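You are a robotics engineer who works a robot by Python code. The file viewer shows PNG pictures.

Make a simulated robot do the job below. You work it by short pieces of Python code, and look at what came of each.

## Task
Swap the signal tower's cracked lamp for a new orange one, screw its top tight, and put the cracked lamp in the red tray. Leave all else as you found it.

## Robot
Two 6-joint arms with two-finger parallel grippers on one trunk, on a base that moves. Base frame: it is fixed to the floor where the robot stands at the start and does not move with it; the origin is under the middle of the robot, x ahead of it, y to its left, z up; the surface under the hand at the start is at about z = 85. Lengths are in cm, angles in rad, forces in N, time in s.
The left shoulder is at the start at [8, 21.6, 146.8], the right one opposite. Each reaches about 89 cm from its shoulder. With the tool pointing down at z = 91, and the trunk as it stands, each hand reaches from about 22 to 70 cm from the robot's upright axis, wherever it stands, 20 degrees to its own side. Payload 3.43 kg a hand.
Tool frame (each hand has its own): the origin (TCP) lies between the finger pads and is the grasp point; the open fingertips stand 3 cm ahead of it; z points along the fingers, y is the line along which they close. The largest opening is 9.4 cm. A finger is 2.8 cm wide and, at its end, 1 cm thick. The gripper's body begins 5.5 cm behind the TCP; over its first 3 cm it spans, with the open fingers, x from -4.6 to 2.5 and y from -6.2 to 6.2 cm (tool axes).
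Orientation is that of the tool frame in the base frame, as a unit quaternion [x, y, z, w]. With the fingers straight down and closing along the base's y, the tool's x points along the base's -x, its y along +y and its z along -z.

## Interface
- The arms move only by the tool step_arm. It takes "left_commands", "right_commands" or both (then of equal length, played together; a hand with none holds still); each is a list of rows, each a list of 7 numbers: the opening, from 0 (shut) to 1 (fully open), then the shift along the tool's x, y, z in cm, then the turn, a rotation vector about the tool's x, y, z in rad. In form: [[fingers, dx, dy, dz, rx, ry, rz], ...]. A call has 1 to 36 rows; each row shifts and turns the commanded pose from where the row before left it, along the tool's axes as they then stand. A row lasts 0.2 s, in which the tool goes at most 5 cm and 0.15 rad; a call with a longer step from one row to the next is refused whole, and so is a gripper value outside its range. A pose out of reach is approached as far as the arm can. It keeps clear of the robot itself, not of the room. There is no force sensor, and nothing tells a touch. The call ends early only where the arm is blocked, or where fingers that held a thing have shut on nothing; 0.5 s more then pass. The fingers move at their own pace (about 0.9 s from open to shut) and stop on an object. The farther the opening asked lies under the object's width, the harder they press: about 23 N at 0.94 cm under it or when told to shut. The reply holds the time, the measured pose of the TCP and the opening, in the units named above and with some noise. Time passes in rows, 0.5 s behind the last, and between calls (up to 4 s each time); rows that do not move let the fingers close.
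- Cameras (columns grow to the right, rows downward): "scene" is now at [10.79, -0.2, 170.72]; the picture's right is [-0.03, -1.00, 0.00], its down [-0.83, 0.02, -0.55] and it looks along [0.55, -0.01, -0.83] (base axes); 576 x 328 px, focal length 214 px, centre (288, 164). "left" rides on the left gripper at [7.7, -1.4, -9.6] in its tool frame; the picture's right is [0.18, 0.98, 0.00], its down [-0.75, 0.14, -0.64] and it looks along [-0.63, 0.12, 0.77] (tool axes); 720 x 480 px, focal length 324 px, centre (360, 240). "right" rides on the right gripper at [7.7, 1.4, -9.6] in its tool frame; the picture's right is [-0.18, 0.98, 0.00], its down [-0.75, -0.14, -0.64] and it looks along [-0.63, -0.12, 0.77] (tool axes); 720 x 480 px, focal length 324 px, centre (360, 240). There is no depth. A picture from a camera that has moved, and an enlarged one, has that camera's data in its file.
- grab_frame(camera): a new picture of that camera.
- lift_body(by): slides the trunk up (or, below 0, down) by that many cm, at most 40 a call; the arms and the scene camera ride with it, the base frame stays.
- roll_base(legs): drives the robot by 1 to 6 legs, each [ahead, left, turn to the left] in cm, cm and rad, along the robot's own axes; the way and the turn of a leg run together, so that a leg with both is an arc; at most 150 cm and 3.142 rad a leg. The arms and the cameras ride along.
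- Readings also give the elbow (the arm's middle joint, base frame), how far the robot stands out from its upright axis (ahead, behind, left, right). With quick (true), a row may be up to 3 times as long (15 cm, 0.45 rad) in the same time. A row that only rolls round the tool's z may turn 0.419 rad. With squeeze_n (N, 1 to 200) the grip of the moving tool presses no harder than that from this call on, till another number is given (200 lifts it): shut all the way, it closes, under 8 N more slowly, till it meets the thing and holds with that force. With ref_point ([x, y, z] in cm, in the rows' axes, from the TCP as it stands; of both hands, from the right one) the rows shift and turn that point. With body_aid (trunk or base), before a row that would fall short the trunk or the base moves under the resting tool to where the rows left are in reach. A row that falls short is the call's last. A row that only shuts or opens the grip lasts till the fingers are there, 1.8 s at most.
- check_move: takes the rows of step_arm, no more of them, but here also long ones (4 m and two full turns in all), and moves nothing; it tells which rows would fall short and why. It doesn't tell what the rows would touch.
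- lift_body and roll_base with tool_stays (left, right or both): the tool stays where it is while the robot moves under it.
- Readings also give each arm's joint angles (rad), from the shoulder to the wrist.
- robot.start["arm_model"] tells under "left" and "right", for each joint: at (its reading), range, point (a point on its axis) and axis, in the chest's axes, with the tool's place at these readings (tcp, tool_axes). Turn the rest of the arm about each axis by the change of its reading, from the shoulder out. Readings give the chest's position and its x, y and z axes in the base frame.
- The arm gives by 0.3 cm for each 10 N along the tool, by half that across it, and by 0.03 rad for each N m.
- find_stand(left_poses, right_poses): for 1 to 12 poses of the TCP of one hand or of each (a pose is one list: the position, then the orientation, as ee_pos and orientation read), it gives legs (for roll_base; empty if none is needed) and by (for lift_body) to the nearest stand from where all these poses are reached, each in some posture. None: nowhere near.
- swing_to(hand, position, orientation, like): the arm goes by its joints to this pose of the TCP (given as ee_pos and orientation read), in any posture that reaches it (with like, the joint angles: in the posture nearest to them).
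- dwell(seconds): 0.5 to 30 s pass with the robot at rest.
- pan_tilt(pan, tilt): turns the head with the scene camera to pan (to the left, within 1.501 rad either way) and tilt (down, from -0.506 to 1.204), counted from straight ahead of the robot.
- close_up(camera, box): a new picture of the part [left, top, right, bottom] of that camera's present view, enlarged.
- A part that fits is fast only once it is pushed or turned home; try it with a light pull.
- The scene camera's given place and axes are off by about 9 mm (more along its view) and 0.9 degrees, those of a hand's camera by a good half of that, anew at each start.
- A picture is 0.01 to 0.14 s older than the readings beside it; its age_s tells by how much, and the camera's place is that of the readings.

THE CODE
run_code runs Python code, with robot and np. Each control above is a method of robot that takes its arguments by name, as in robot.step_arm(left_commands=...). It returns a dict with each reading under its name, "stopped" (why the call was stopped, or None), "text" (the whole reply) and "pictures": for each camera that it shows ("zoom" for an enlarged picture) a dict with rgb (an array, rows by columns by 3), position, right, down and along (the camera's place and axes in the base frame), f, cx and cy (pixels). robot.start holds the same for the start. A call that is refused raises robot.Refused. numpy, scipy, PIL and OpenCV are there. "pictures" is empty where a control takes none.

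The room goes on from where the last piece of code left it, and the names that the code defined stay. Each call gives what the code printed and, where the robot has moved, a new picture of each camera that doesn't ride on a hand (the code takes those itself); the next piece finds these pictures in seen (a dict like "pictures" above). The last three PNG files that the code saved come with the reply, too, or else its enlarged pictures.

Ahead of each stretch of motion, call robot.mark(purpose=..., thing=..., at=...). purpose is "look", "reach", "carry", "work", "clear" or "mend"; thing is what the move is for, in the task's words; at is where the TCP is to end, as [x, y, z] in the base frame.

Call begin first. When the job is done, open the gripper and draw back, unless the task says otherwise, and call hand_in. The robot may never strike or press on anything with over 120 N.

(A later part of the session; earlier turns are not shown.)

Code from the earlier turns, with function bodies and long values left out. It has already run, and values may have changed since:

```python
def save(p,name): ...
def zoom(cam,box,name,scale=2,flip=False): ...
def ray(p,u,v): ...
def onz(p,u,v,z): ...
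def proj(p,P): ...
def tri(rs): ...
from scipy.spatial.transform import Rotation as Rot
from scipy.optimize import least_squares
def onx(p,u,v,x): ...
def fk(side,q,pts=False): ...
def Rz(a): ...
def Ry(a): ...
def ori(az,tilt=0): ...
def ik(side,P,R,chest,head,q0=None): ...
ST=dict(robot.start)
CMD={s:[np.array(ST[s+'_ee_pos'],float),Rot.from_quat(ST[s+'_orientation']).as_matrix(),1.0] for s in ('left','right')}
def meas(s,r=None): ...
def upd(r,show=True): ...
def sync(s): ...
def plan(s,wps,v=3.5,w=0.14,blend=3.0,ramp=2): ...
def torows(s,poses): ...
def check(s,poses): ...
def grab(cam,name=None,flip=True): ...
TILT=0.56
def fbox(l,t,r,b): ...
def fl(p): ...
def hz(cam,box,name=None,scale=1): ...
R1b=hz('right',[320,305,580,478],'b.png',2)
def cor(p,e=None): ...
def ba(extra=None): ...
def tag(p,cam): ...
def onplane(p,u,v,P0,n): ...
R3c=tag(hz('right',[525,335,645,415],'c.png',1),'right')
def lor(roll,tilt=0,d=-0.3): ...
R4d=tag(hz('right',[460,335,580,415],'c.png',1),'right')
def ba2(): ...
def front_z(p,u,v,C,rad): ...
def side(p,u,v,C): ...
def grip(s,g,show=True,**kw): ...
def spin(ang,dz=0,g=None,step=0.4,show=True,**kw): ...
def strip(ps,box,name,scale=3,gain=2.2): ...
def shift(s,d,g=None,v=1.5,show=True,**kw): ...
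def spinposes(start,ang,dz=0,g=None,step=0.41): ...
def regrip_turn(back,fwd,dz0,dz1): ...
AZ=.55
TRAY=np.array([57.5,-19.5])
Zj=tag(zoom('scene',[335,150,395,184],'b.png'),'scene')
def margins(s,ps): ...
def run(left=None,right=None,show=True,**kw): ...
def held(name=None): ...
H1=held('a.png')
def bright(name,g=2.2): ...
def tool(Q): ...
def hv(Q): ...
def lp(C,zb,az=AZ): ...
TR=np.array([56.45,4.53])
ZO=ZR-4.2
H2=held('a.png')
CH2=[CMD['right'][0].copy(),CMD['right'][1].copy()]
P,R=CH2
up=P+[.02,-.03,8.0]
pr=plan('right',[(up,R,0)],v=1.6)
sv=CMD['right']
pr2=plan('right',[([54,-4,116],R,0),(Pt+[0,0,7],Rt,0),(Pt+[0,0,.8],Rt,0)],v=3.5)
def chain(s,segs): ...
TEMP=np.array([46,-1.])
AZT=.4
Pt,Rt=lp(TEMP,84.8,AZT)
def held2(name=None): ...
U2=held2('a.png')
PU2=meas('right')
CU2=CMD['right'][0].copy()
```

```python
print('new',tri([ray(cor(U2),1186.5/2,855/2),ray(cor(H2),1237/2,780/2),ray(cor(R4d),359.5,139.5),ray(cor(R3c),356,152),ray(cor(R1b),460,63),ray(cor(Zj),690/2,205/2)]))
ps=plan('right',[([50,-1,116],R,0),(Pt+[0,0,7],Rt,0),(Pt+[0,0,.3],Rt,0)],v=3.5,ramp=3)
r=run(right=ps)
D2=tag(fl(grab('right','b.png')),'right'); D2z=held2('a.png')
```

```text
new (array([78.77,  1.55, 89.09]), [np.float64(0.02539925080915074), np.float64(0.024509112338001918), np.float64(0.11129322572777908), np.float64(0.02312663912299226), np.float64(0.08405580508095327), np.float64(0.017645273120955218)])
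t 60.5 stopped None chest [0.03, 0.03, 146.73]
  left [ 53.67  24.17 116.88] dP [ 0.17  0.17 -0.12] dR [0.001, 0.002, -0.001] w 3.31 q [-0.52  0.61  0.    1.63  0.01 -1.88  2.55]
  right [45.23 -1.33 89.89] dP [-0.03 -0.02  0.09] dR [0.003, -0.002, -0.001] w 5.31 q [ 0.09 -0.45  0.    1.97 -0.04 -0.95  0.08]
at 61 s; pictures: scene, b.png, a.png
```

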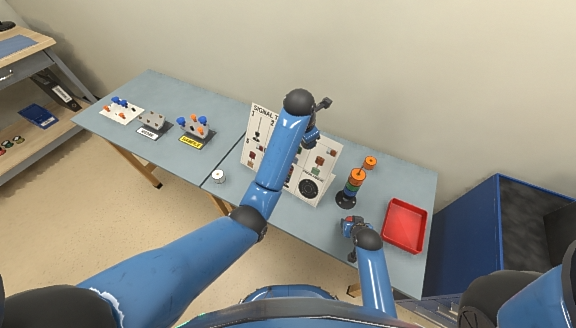

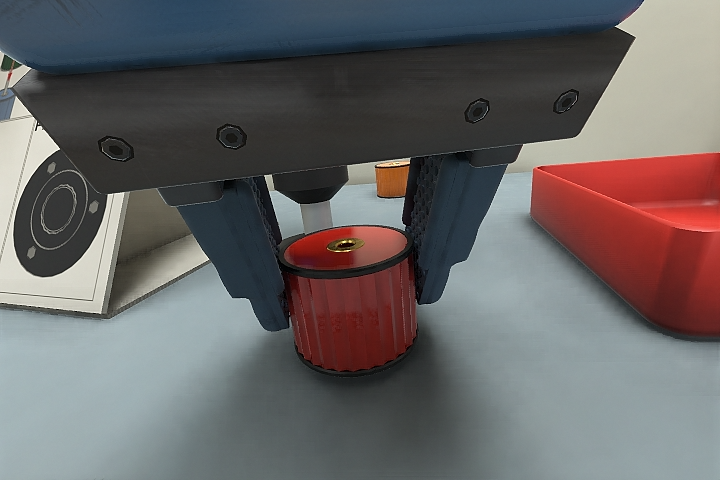

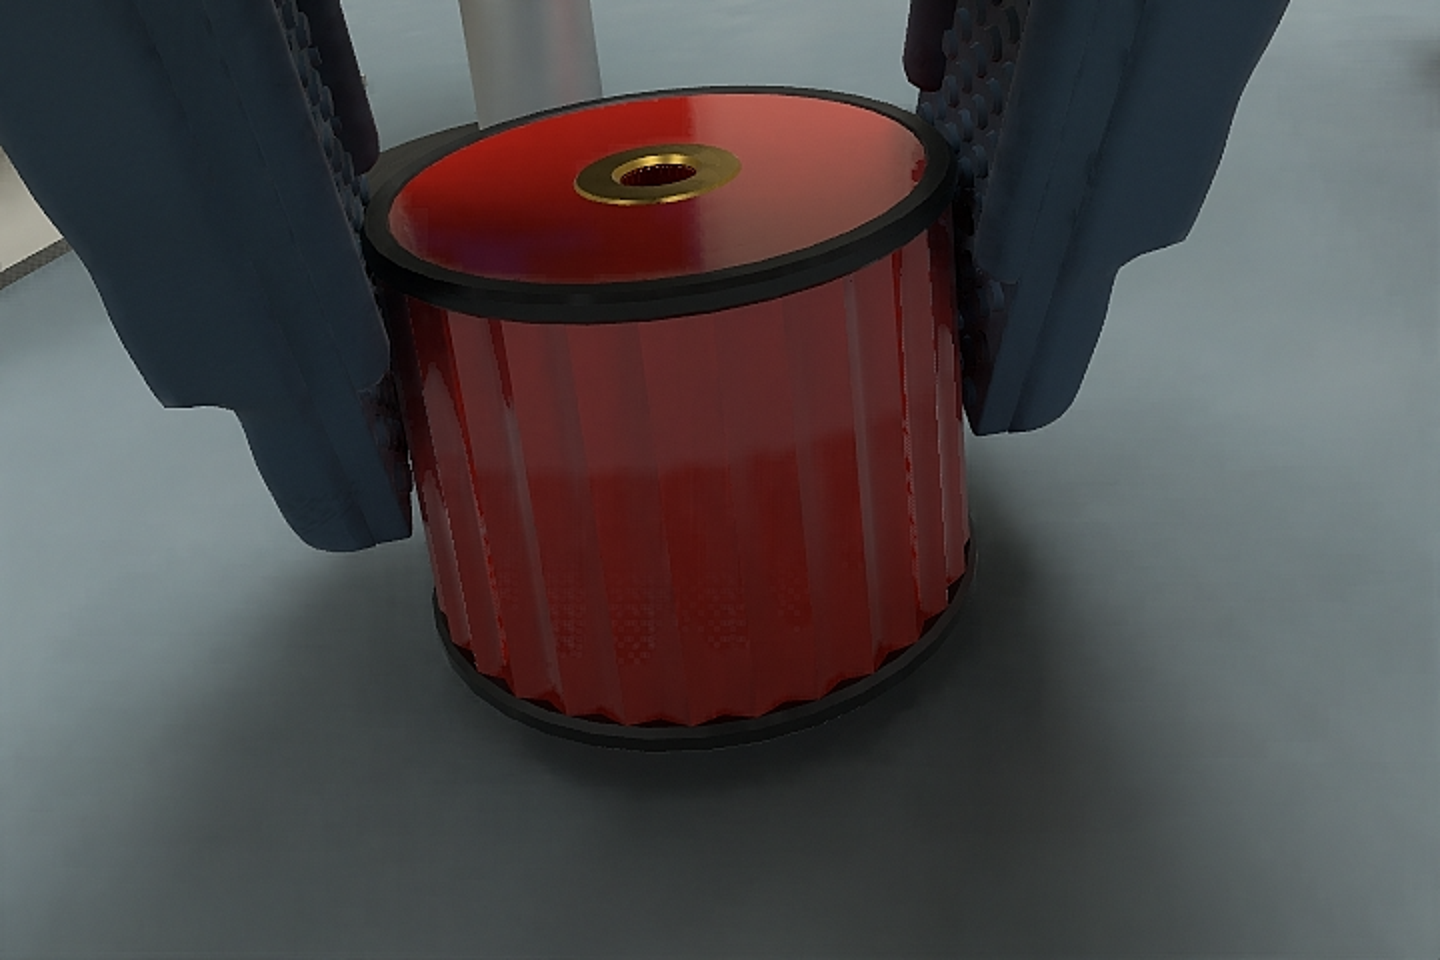

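```python
r=shift('right',[0,0,-.45],v=.6); PD2=meas('right')[0]; CD2=CMD['right'][0].copy()
robot.mark(purpose='clear',thing='red lamp',at=[float(v) for v in CD2])
r=grip('right',.8)
D2o=held2('a.png')
Po,Ro=lp(TR+[.02,-.04],ZO)
ps=plan('right',[(CD2+[-.3,0,7],Rt,.8),(Po-6.5*np.array([np.cos(AZ),np.sin(AZ),0]),Ro,.8),(Po,Ro,.76)],v=3,ramp=3); margins('right',ps); c=check('right',ps)
```

```text
t 61.3 stopped None chest [0.02, 0.03, 146.73]
  left [ 53.66  24.17 116.89] dP [ 0.16  0.17 -0.11] dR [0.001, 0.002, -0.001] w 3.31 q [-0.52  0.61  0.    1.63  0.01 -1.88  2.55]
  right [45.28 -1.37 89.46] dP [ 0.02 -0.06  0.11] dR [0.003, 0.0, -0.001] w 5.31 q [ 0.09 -0.45  0.    1.95 -0.04 -0.94  0.08]
t 62.0 stopped None chest [0.03, 0.03, 146.72]
  left [ 53.67  24.17 116.88] dP [ 0.17  0.17 -0.12] dR [0.001, 0.002, -0.001] w 3.31 q [-0.52  0.61  0.    1.63  0.01 -1.88  2.55]
  right [45.29 -1.34 89.27] dP [ 0.03 -0.03 -0.08] dR [0.001, -0.0, -0.002] w 7.53 q [ 0.09 -0.45  0.    1.95 -0.04 -0.94  0.08]
right 12 min [ 0.08 -0.47  0.    1.98 -0.04 -1.57 -0.14] max [ 0.17 -0.05  0.    2.32  0.08 -0.97  0.08] err 0.0
every row is in reach
at 62 s; pictures: scene, a.png
```

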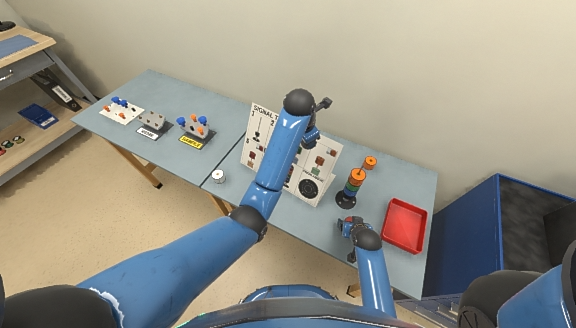

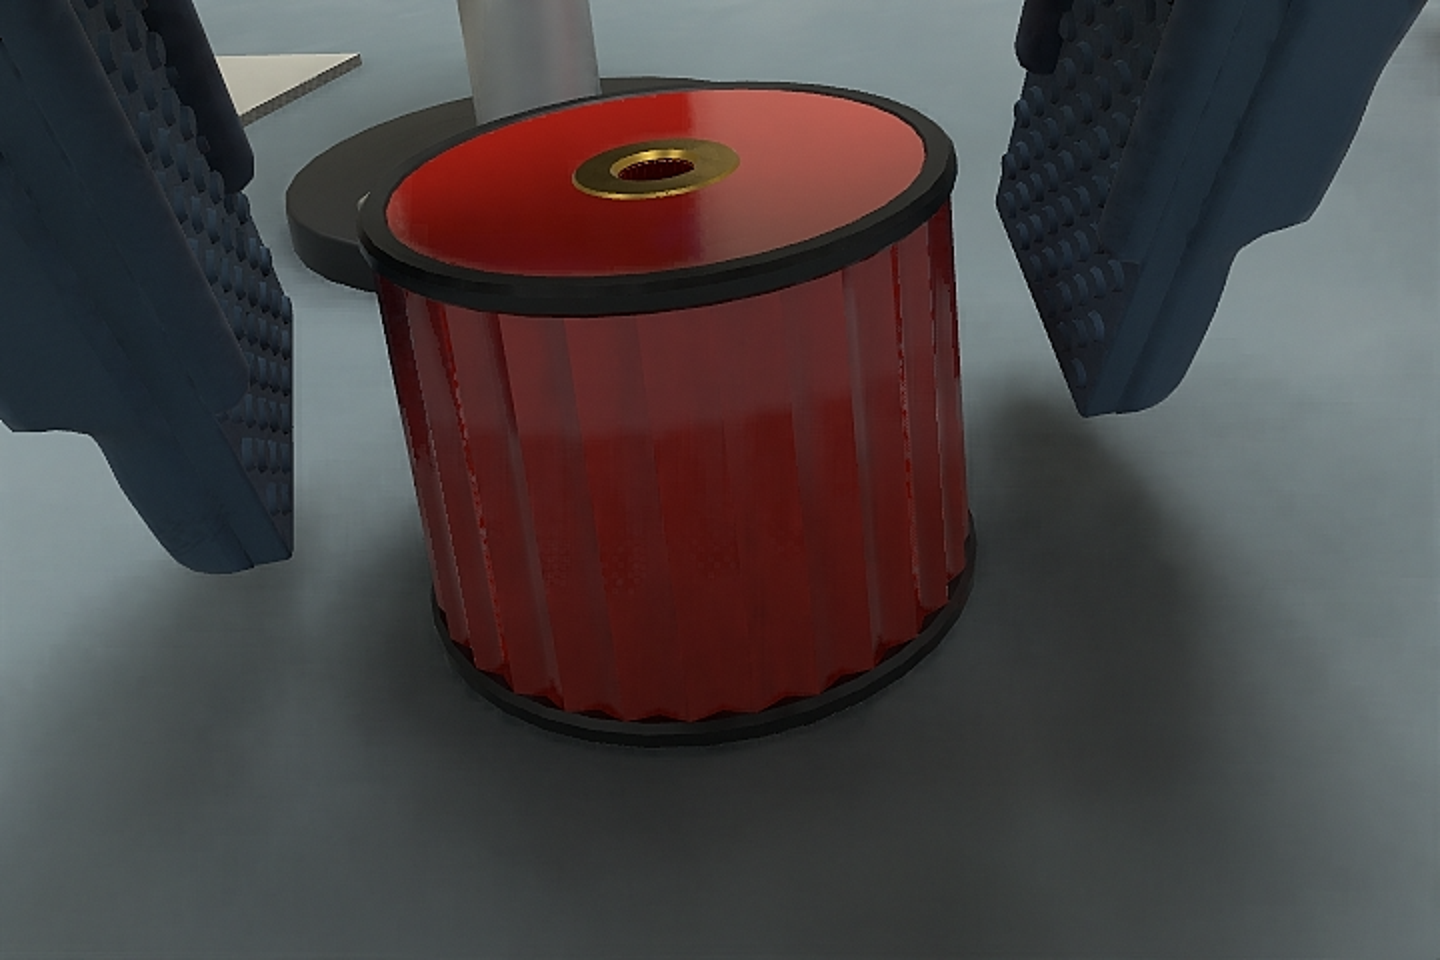

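```python
robot.mark(purpose='reach',thing='cracked lamp',at=[float(v) for v in Po])
r=run(right=ps+[ps[-1],ps[-1][:2]+(0,)])
H3=held2('a.png'); PH3=meas('right'); CH3=CMD['right'][0].copy(); F3=tag(fl(grab('right','b.png')),'right')
```

```text
t 66.0 stopped None chest [0.05, 0.0, 146.73]
  left [ 53.69  24.14 116.88] dP [ 0.19  0.14 -0.12] dR [0.001, 0.002, -0.001] w 3.31 q [-0.52  0.61  0.    1.63  0.01 -1.88  2.55]
  right [ 55.7    4.06 106.19] dP [-0.09 -0.01 -0.19] dR [0.001, -0.004, -0.002] w 5.29 q [ 0.14 -0.06  0.    2.17  0.07 -1.55 -0.11]
at 66 s; pictures: scene, a.png, b.png
```

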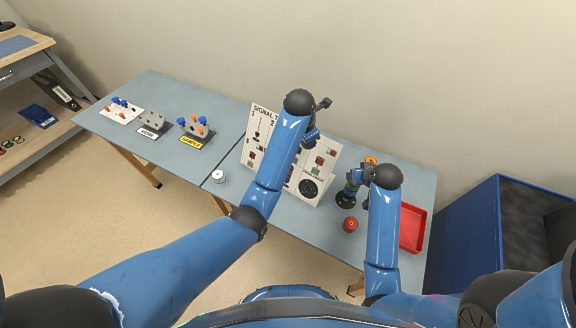

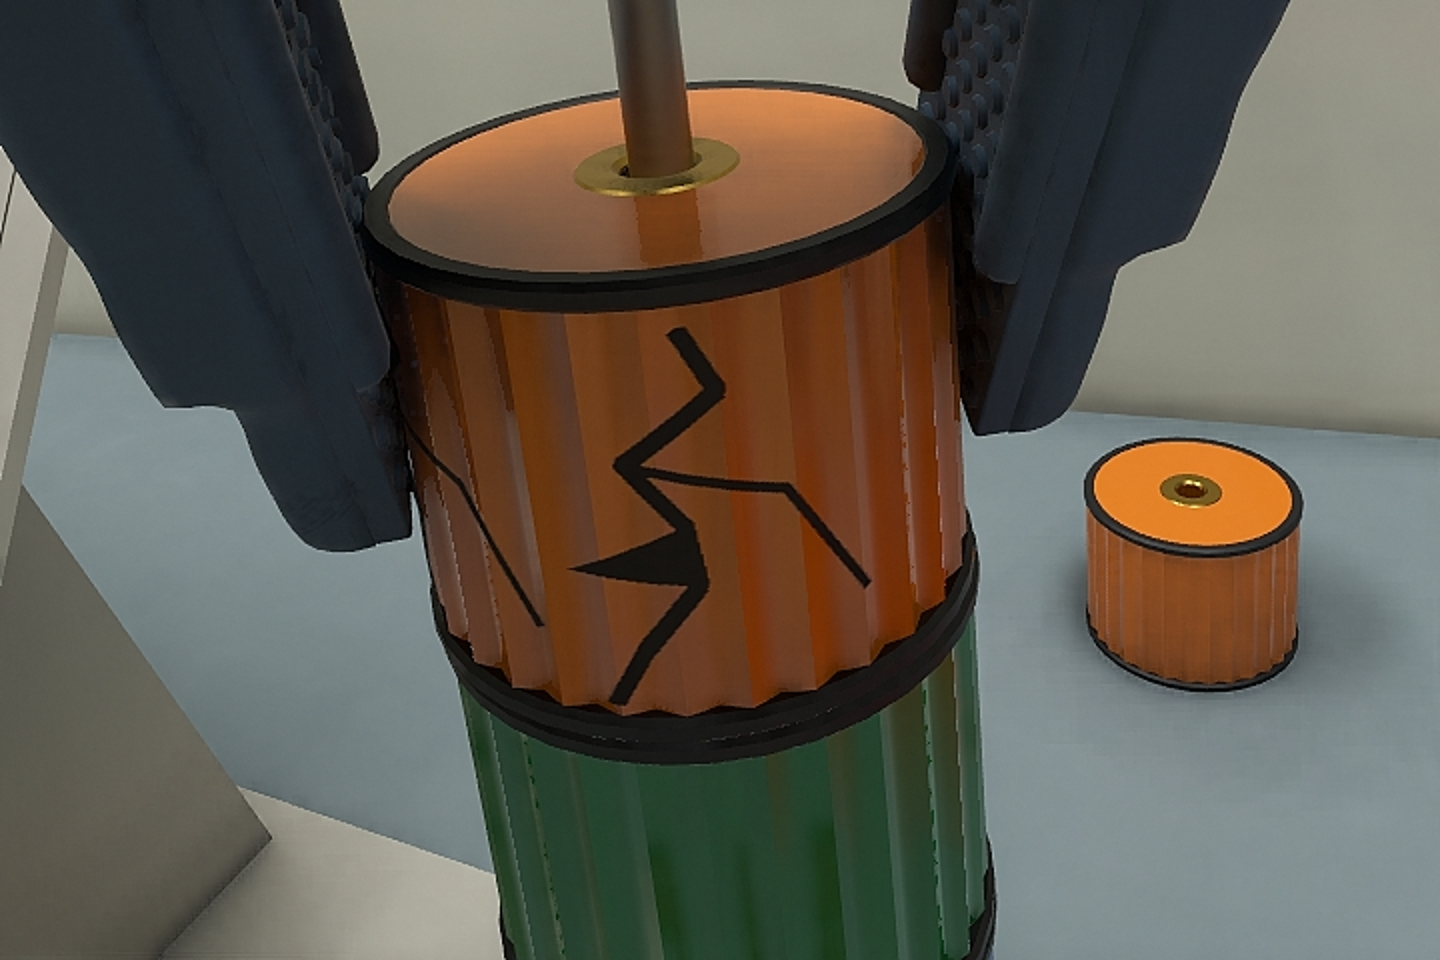

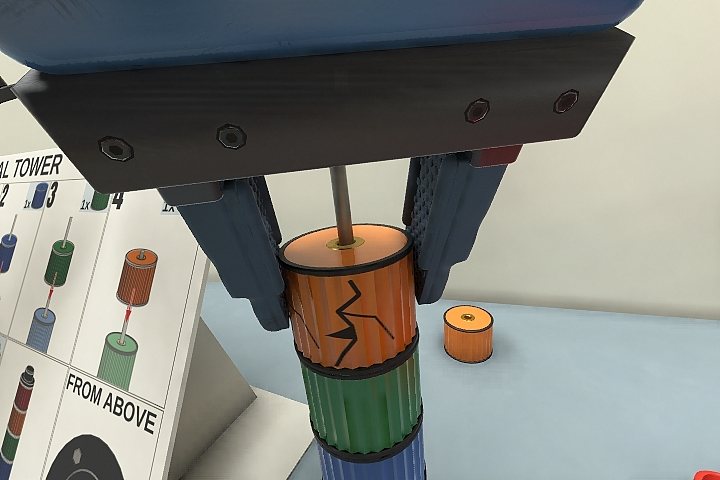

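```python
TRAY=np.array([57.5,-19.3]); Pt2,Rt2=lp(TRAY,85.3,.15)
robot.mark(purpose='carry',thing='cracked lamp',at=[float(v) for v in Pt2])
r=run(right=plan('right',[([CH3[0]+.02,CH3[1]-.02,CU2[2]],Ro,0)],v=2.0))
U3=held2('a.png'); PU3=meas('right'); CU3=CMD['right'][0].copy()
if not r.get('bad') and abs(ST['right_width']-5.3)<.1 and PU3[0][2]>118:
    ps=plan('right',[([56,-8,115],Ro,0),(Pt2+[0,0,8],Rt2,0),(Pt2,Rt2,0)],v=3.8,blend=4,ramp=3); margins('right',ps)
    if 'every row' in check('right',ps)['text']:
        r=run(right=ps); D3=tag(fl(grab('right','b.png')),'right')
```

```text
t 68.1 stopped None chest [0.04, 0.05, 146.73]
  left [ 53.68  24.18 116.88] dP [ 0.18  0.18 -0.12] dR [0.001, 0.002, -0.001] w 3.31 q [-0.52  0.61  0.    1.63  0.01 -1.88  2.55]
  right [ 55.97   3.96 118.53] dP [ 0.16 -0.09 -0.05] dR [0.005, -0.003, -0.001] w 5.29 q [ 0.14  0.18  0.    2.37  0.08 -1.98 -0.08]
right 14 min [ 0.17 -0.19  0.    1.78  0.09 -1.98 -0.45] max [ 0.8   0.16  0.    2.4   0.28 -1.08 -0.1 ] err 0.0
every row is in reach
t 71.4 stopped None chest [0.03, 0.03, 146.73]
  left [ 53.67  24.17 116.88] dP [ 0.17  0.17 -0.12] dR [0.001, 0.002, -0.001] w 3.31 q [-0.52  0.61  0.    1.63  0.01 -1.88  2.55]
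  right [ 56.78 -19.46  89.94] dP [ 0.07 -0.04 -0.06] dR [0.0, -0.007, -0.004] w 5.29 q [ 0.8  -0.19  0.    1.78  0.24 -1.07 -0.45]
at 71 s; pictures: scene, a.png, b.png
```

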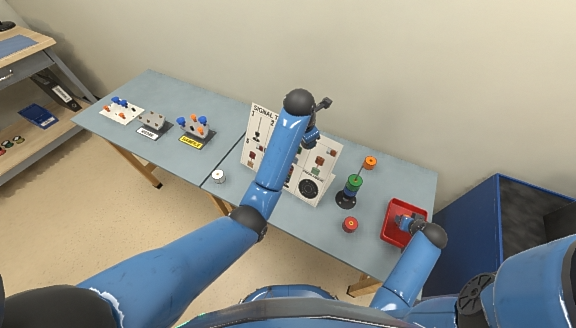

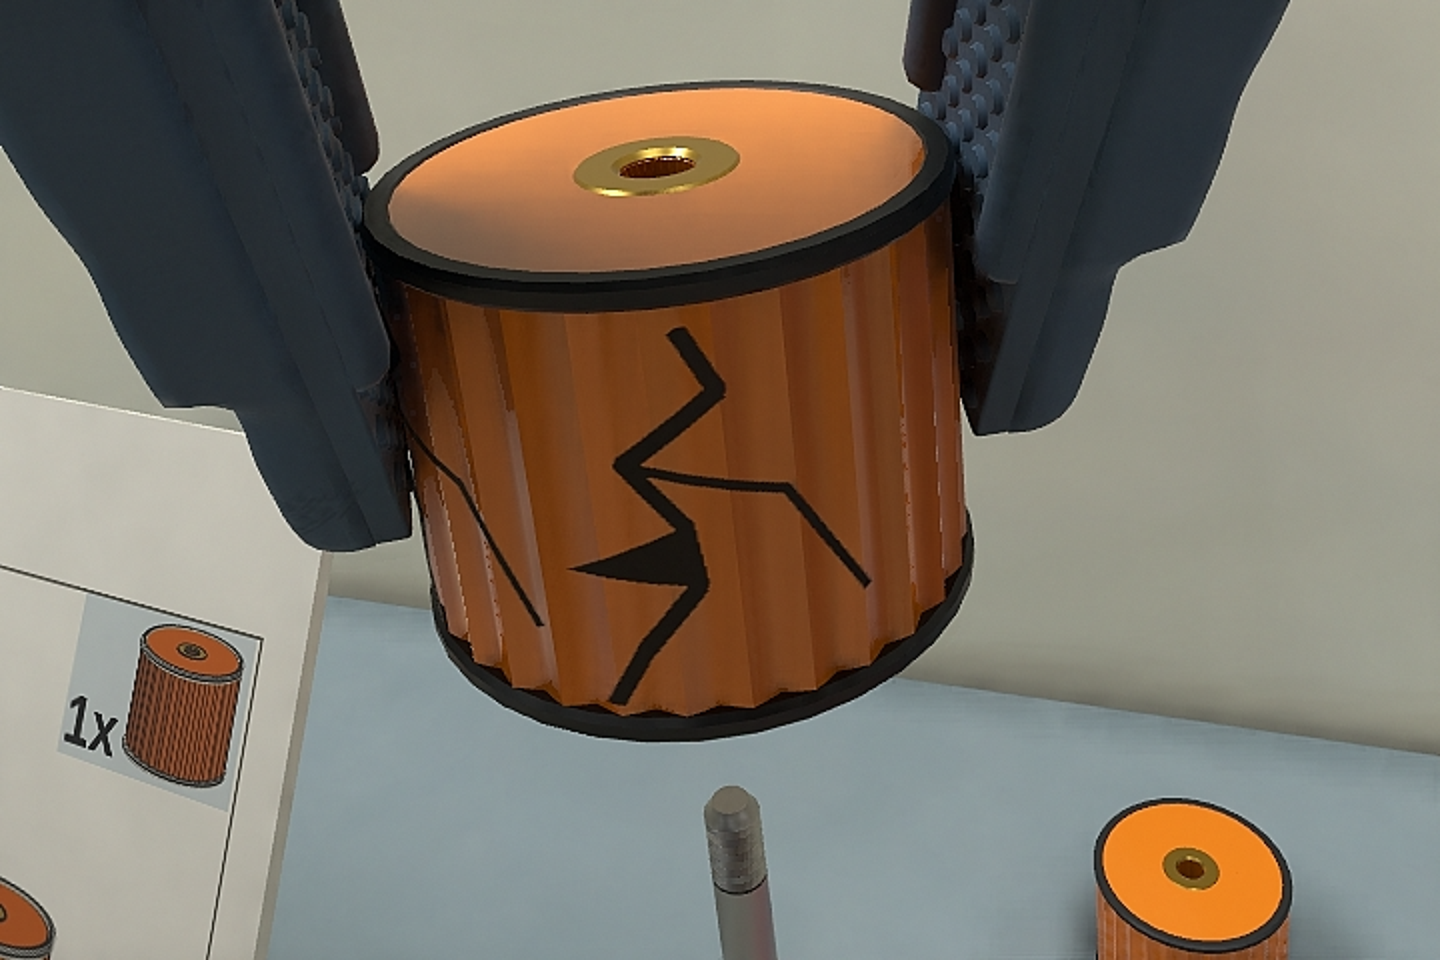

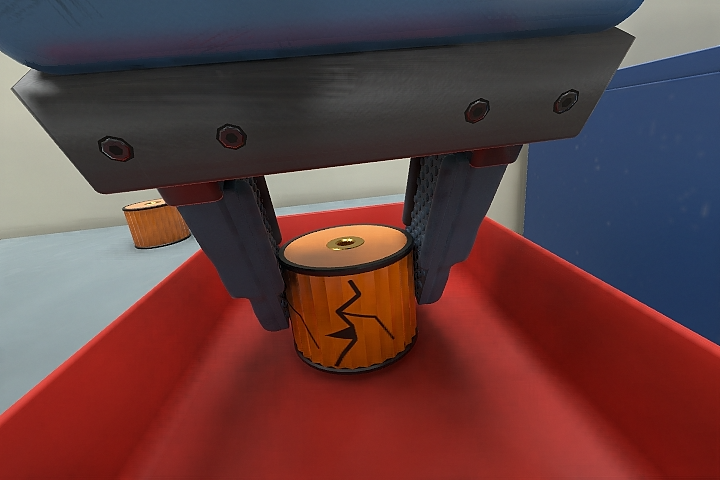

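```python
r=shift('right',[0,0,-.4],v=.6)
robot.mark(purpose='clear',thing='cracked lamp',at=[float(v) for v in CMD['right'][0]])
r=grip('right',.76); D3o=held2('b.png')
NEW=np.array([78.75,1.57]); Pn,Rn=lp(NEW,84.85)
dn=np.array([np.cos(AZ),np.sin(AZ),0])
ps=plan('right',[(CMD['right'][0]+[0,0,7.5],None,.76),(Pn-5*dn+[0,-2,7],Rn,.85),(Pn-1.5*dn+[0,0,3.5],Rn,.85)],v=3.5,blend=3,ramp=3); margins('right',ps)
if 'every row' in check('right',ps+[(Pn,Rn,.8)])['text']:
    robot.mark(purpose='reach',thing='new orange lamp',at=[float(v) for v in Pn])
    r=run(right=ps); N1=tag(hz('right',[195,240,525,460],'a.png',2),'right'); PN1=meas('right')
    print(proj(cor(N1),[NEW[0],NEW[1],89.07])*2)
```

```text
t 72.2 stopped None chest [0.0, 0.05, 146.73]
  left [ 53.65  24.18 116.9 ] dP [ 0.15  0.18 -0.1 ] dR [0.001, 0.002, -0.001] w 3.31 q [-0.52  0.61  0.    1.63  0.01 -1.88  2.55]
  right [ 56.58 -19.49  89.68] dP [-0.13 -0.07  0.08] dR [-0.001, -0.007, -0.007] w 5.29 q [ 0.8  -0.19  0.    1.77  0.23 -1.06 -0.45]
t 72.9 stopped None chest [0.04, 0.03, 146.72]
  left [ 53.67  24.16 116.88] dP [ 0.17  0.16 -0.12] dR [0.001, 0.002, -0.001] w 3.31 q [-0.52  0.61  0.    1.63  0.01 -1.88  2.55]
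  right [ 56.67 -19.46  89.53] dP [-0.04 -0.04 -0.07] dR [0.004, -0.003, -0.003] w 7.08 q [ 0.8  -0.19  0.    1.76  0.24 -1.06 -0.45]
right 14 min [ 0.38 -0.19  0.    1.1   0.2  -1.29 -0.47] max [ 0.8   0.43  0.    1.97  0.24 -1.01 -0.38] err 0.0
every row is in reach
t 76.1 stopped None chest [0.07, 0.04, 146.73]
  left [ 53.7   24.18 116.87] dP [ 0.2   0.18 -0.13] dR [0.001, 0.002, -0.001] w 3.31 q [-0.52  0.61  0.    1.63  0.01 -1.88  2.55]
  right [76.96  0.16 92.75] dP [ 0.17 -0.21 -0.3 ] dR [0.003, -0.004, 0.001] w 8.0 q [ 0.38  0.43  0.    1.09  0.24 -1.   -0.45]
[653.6  265.94]
at 76 s; pictures: scene, b.png, a.png
```

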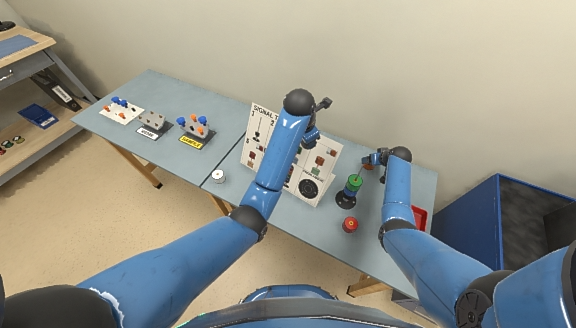

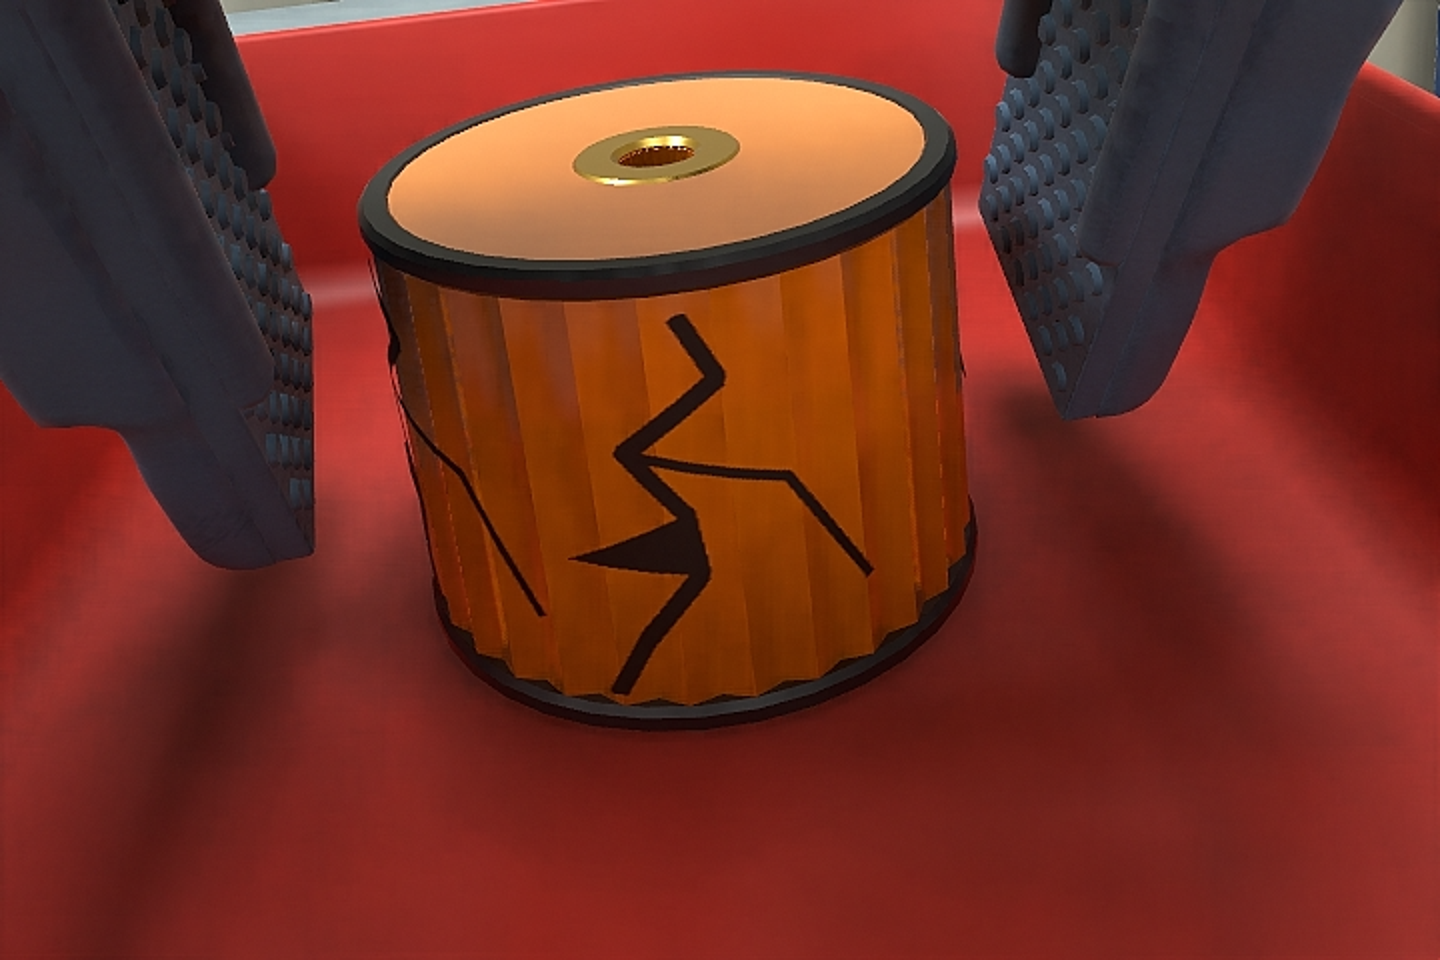

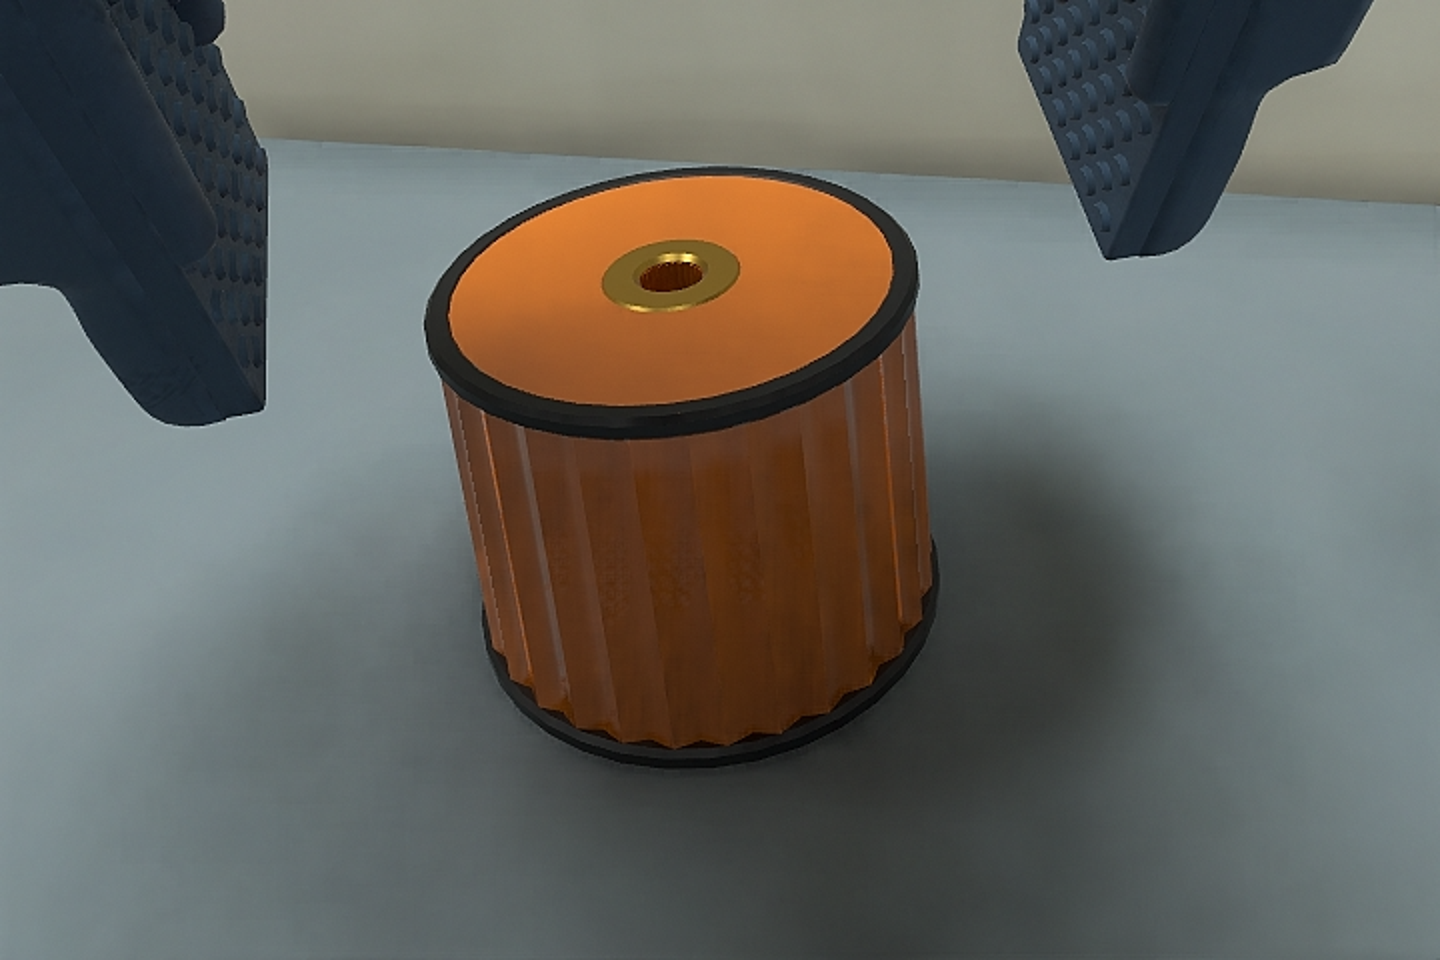

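```python
from scipy.ndimage import map_coordinates, gaussian_filter
import cv2
def fit_top(p,uv,z,rad=2.45,name=None,tilt=False):
    q=cor(p); C=onz(q,uv[0]/2,uv[1]/2,z); im=gaussian_filter(p['rgb'][:,:,0].astype(float),.6)
    th=np.linspace(0,2*np.pi,120,endpoint=False); U=np.stack([np.cos(th),np.sin(th),0*th],1); t=np.zeros(2)
    for it,wd in enumerate((.3,.2,.12)):
        rr=np.linspace(rad-wd,rad+wd,61); pts=[]; Rt=Rot.from_rotvec([*t,0]).as_matrix()
        for u in U:
            xy=proj(q,C+rr[:,None]*(Rt@u)); v=map_coordinates(im,[xy[:,1]-.5,xy[:,0]-.5],order=3,prefilter=False); g=-np.gradient(v); pts.append(xy[np.argmax(g)])
        pts=np.array(pts)
        D=q['along']+np.outer((pts[:,0]-q['cx'])/q['f'],q['right'])+np.outer((pts[:,1]-q['cy'])/q['f'],q['down'])
        def f(x):
            n=Rot.from_rotvec([*x[3:],0]).apply([0,0,1]) if tilt else np.array([0,0,1.])
            Q=q['position']+D*(((x[:3]-q['position'])@n)/(D@n))[:,None]; return np.linalg.norm(Q-x[:3],axis=1)-rad
        s=least_squares(f,np.r_[C,t] if tilt else C,loss='cauchy',f_scale=.02); C=s.x[:3]
        if tilt: t=s.x[3:]
    return C,np.round(t,3),round(float(np.median(np.abs(s.fun))),4)
def rel(p,Q):
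    "offset from the TCP in the level grip frame (ahead, left, up), from the picture's own camera data"
    M=np.stack([-p['right'],-p['down'],p['along']],1); c=M.T@(Q-p['position']); return ori(0,TILT)@(MT@c+PT)
MT=PU2[1].T@np.stack([-U2['right'],-U2['down'],U2['along']],1); PT=PU2[1].T@(U2['position']-PU2[0]); print(PT)
np.set_printoptions(precision=3,suppress=True)
for nm,p,uv,z in [('red up',U2,(657,174),118),('crack on',H3,(656,167),105.9),('crack up',U3,(656,167),118.2),('red down',D2o,(656,168),89.05),('new',N1,(671,275),89.05)]:
    C,t,e=fit_top(p,uv,z); print(nm,C,rel(p,C),e,fit_top(p,uv,z,tilt=True))
for p,uv in [(U2,(736,777)),(U3,(732,799))]: print('tip',onz(cor(p),uv[0]/2,uv[1]/2,111.12))
print(tri([ray(cor(U2),368,388.5),ray(cor(U3),366,399.5),ray(cor(H2),643/2,162/2),ray(cor(H1),625/2,40)]))
```

```text
[ 7.7   1.25 -9.83]
red up [ 56.719   4.363 118.087] [ 0.94  -0.228 -0.3  ] 0.0111 (array([ 56.659,   4.326, 118.114]), array([0.001, 0.006]), 0.0073)
crack on [ 56.531   4.421 105.936] [ 0.976 -0.226 -0.236] 0.0149 (array([ 56.485,   4.384, 105.955]), array([0.004, 0.006]), 0.0072)
crack up [ 56.85    4.403 118.234] [ 1.006 -0.222 -0.247] 0.0209 (array([ 56.784,   4.35 , 118.264]), array([0.005, 0.007]), 0.0076)
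red down [46.216 -1.101 88.911] [ 0.905 -0.219 -0.232] 0.0124 (array([46.173, -1.121, 88.926]), array([0.001, 0.004]), 0.0075)
new [79.103  1.567 88.764] [ 2.495 -0.137 -3.826] 0.0062 (array([79.09 ,  1.557, 88.774]), array([0.003, 0.003]), 0.0049)
tip [ 56.672   4.308 111.12 ]
tip [ 56.558   4.3   111.12 ]
(array([ 56.574,   4.344, 111.136]), [np.float64(0.08452936249462939), np.float64(0.04779016443950622), np.float64(0.05287028011895885), np.float64(0.16103238987892185)])
at 76 s; pictures: none, as the robot has not moved
```

```python
d=Rz(AZ)@[1.535,.088,-3.546]
ps=plan('right',[(CMD['right'][0]+d,None,.76)],v=1.5); r=run(right=ps+[ps[-1],ps[-1][:2]+(0,)])
H4=held2('a.png'); C,t,e=fit_top(H4,(656,170),ST['right_ee_pos'][2]-.35); print(C,rel(H4,C),e)
```

```text
t 78.6 stopped None chest [0.03, 0.04, 146.73]
  left [ 53.67  24.18 116.88] dP [ 0.17  0.18 -0.12] dR [0.001, 0.002, -0.001] w 3.31 q [-0.524  0.611  0.     1.632  0.012 -1.883  2.553]
  right [78.16  1.12 89.39] dP [ 0.108 -0.125 -0.114] dR [0.003, -0.001, -0.001] w 5.29 q [ 0.37   0.522  0.     0.831  0.265 -0.84  -0.492]
[79.108  1.52  88.93 ] [ 1.024 -0.229 -0.388] 0.0083
at 79 s; pictures: scene, a.png
```

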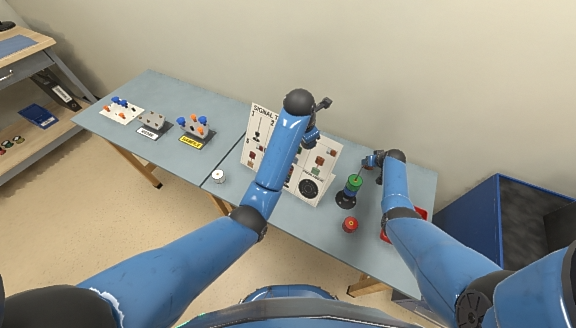

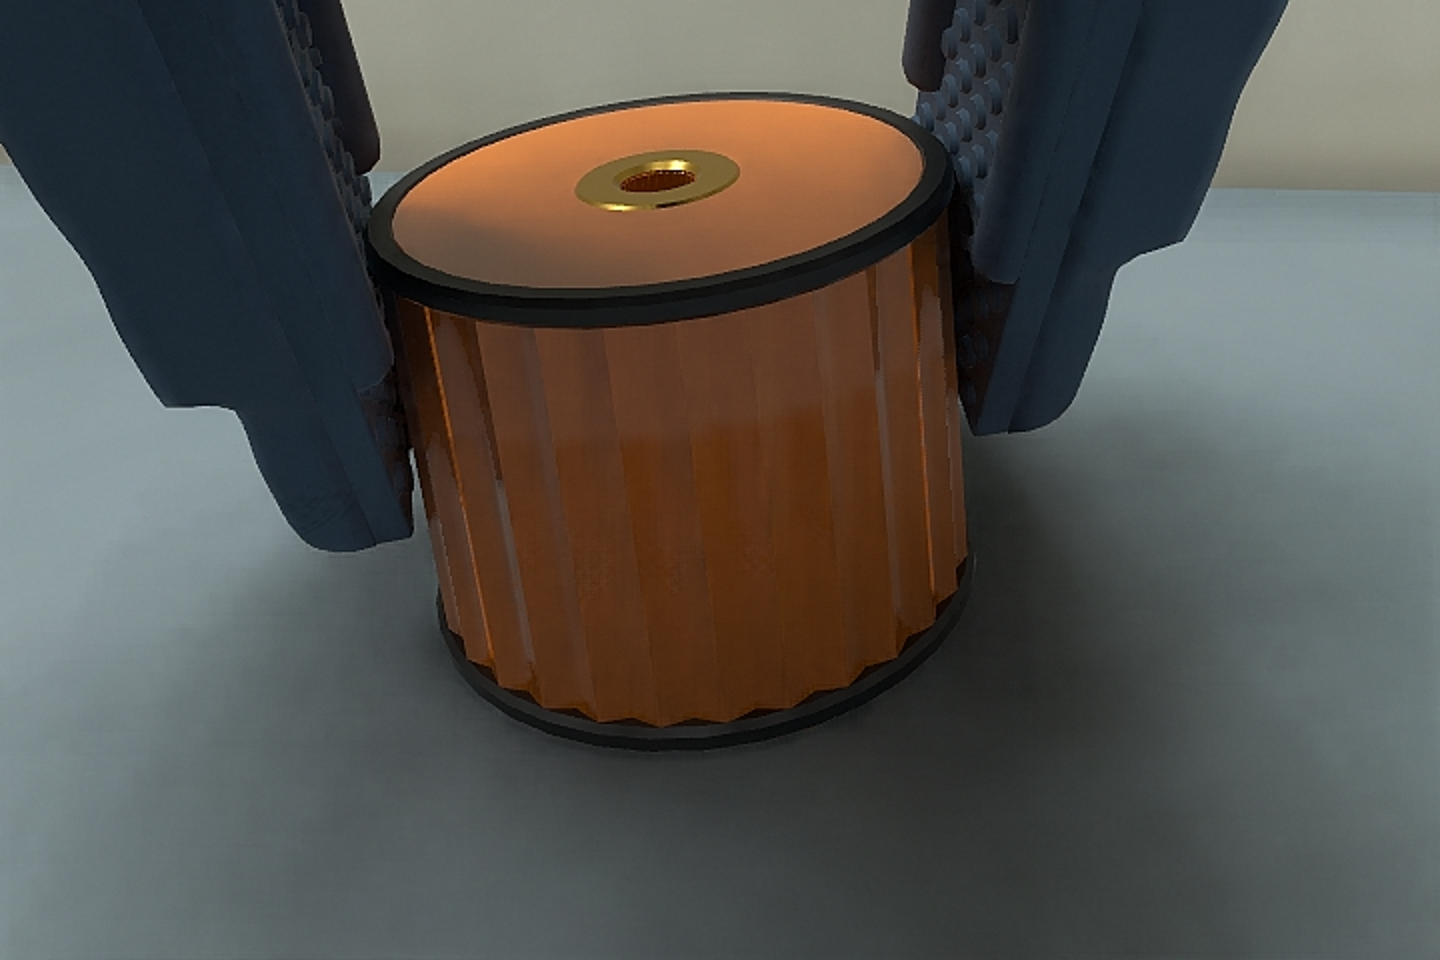

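```python
P=CMD['right'][0]; tgt=np.array([55.73,4.04,118.4])
ps=plan('right',[(P+[-.5,-.5,7],Ro,0),([68,-1,116],Ro,0),([61,2,118.6],Ro,0),(tgt,Ro,0)],v=3.8,blend=4,ramp=3); margins('right',ps)
if 'every row' in check('right',ps)['text']:
    robot.mark(purpose='carry',thing='new orange lamp',at=[55.73,4.04,106.4])
    r=run(right=ps); U4=held2('a.png'); C,t,e=fit_top(U4,(657,180),ST['right_ee_pos'][2]-.4); print(C,rel(U4,C),e); PU4=meas('right')
    Zk=tag(zoom('scene',[335,140,405,195],'b.png'),'scene')
```

```text
right 15 min [ 0.139  0.173  0.     0.892  0.078 -1.983 -0.469] max [ 0.373  0.506  0.     2.367  0.246 -0.883 -0.083] err 0.0
every row is in reach
t 82.7 stopped None chest [0.04, 0.04, 146.73]
  left [ 53.68  24.18 116.88] dP [ 0.18  0.18 -0.12] dR [0.001, 0.002, -0.001] w 3.31 q [-0.524  0.611  0.     1.632  0.012 -1.883  2.553]
  right [ 55.73   3.92 118.46] dP [ 0.   -0.12  0.06] dR [0.003, -0.001, -0.001] w 5.29 q [ 0.143  0.173  0.     2.368  0.086 -1.981 -0.084]
[ 56.751   4.494 117.935] [ 1.092 -0.233 -0.412] 0.0134
at 83 s; pictures: scene, a.png, b.png
```

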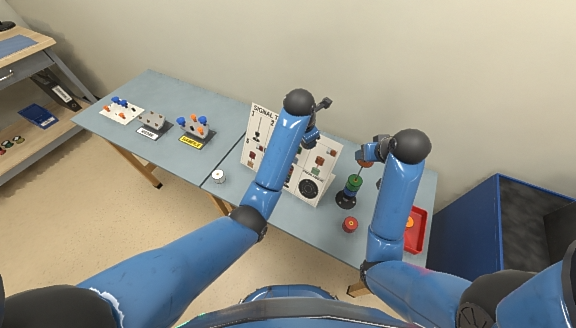

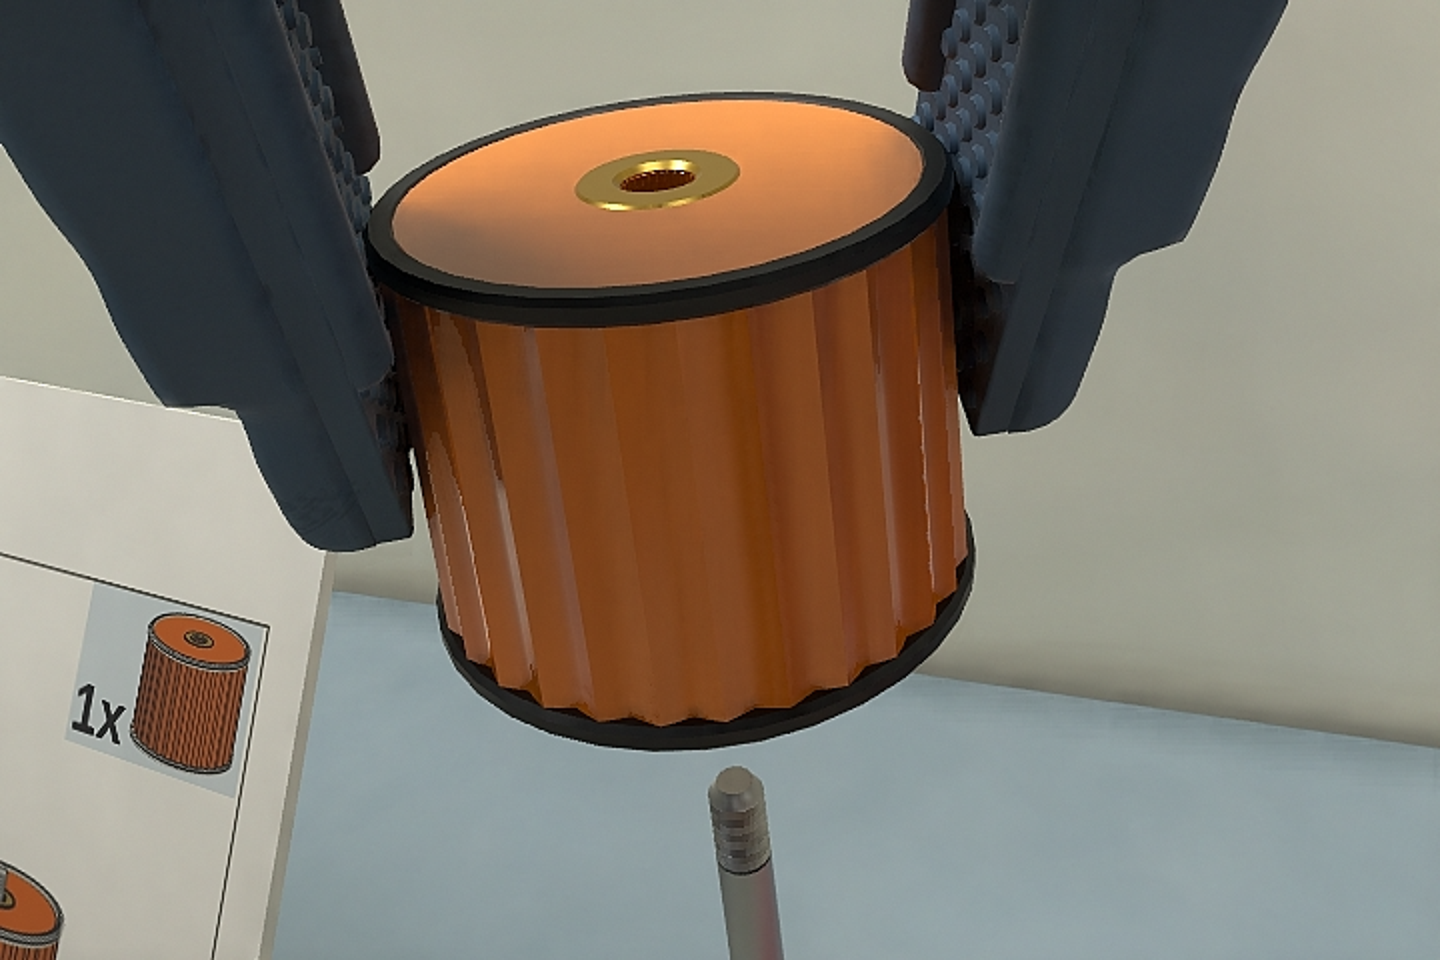

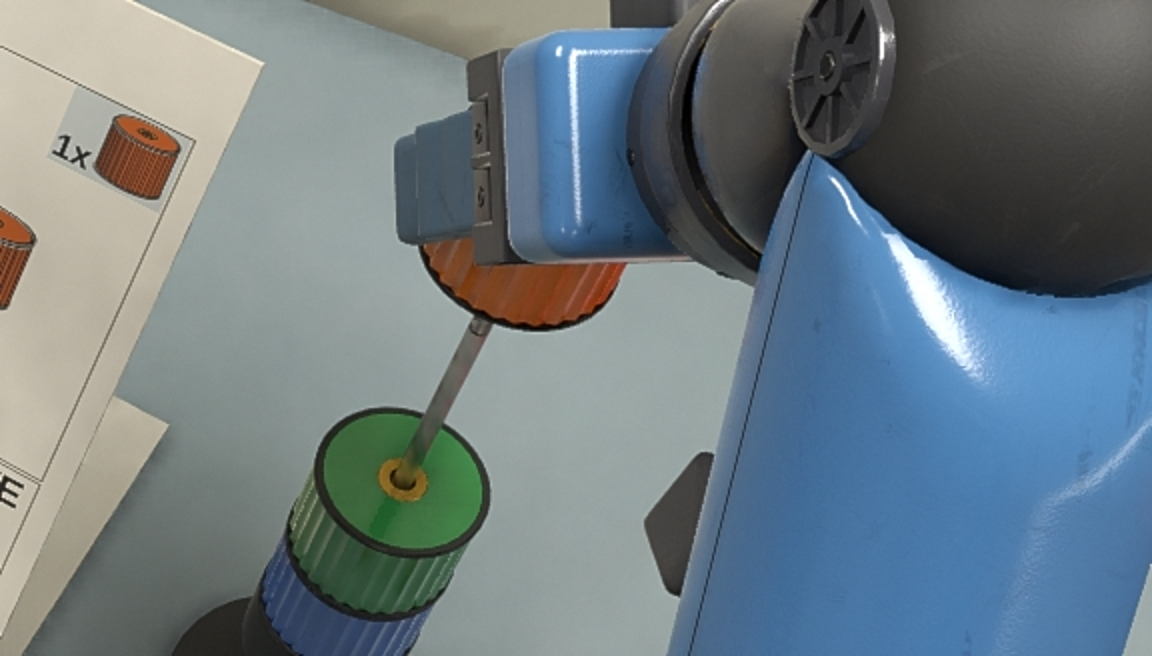

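```python
tg=tgt-0.12*dn; tg[2]=115.25
r=run(right=plan('right',[(tg,Ro,0)],v=1.0))
I4=held2('a.png'); Zl=tag(zoom('scene',[335,140,405,195],'b.png',1),'scene')
```

```text
t 84.2 stopped None chest [0.05, 0.04, 146.73]
  left [ 53.68  24.18 116.88] dP [ 0.18  0.18 -0.12] dR [0.001, 0.002, -0.001] w 3.31 q [-0.524  0.611  0.     1.632  0.012 -1.883  2.553]
  right [ 55.8    3.95 115.31] dP [ 0.172 -0.027  0.06 ] dR [0.002, 0.001, -0.001] w 5.29 q [ 0.143  0.094  0.     2.33   0.082 -1.866 -0.094]
at 84 s; pictures: scene, a.png, b.png
```

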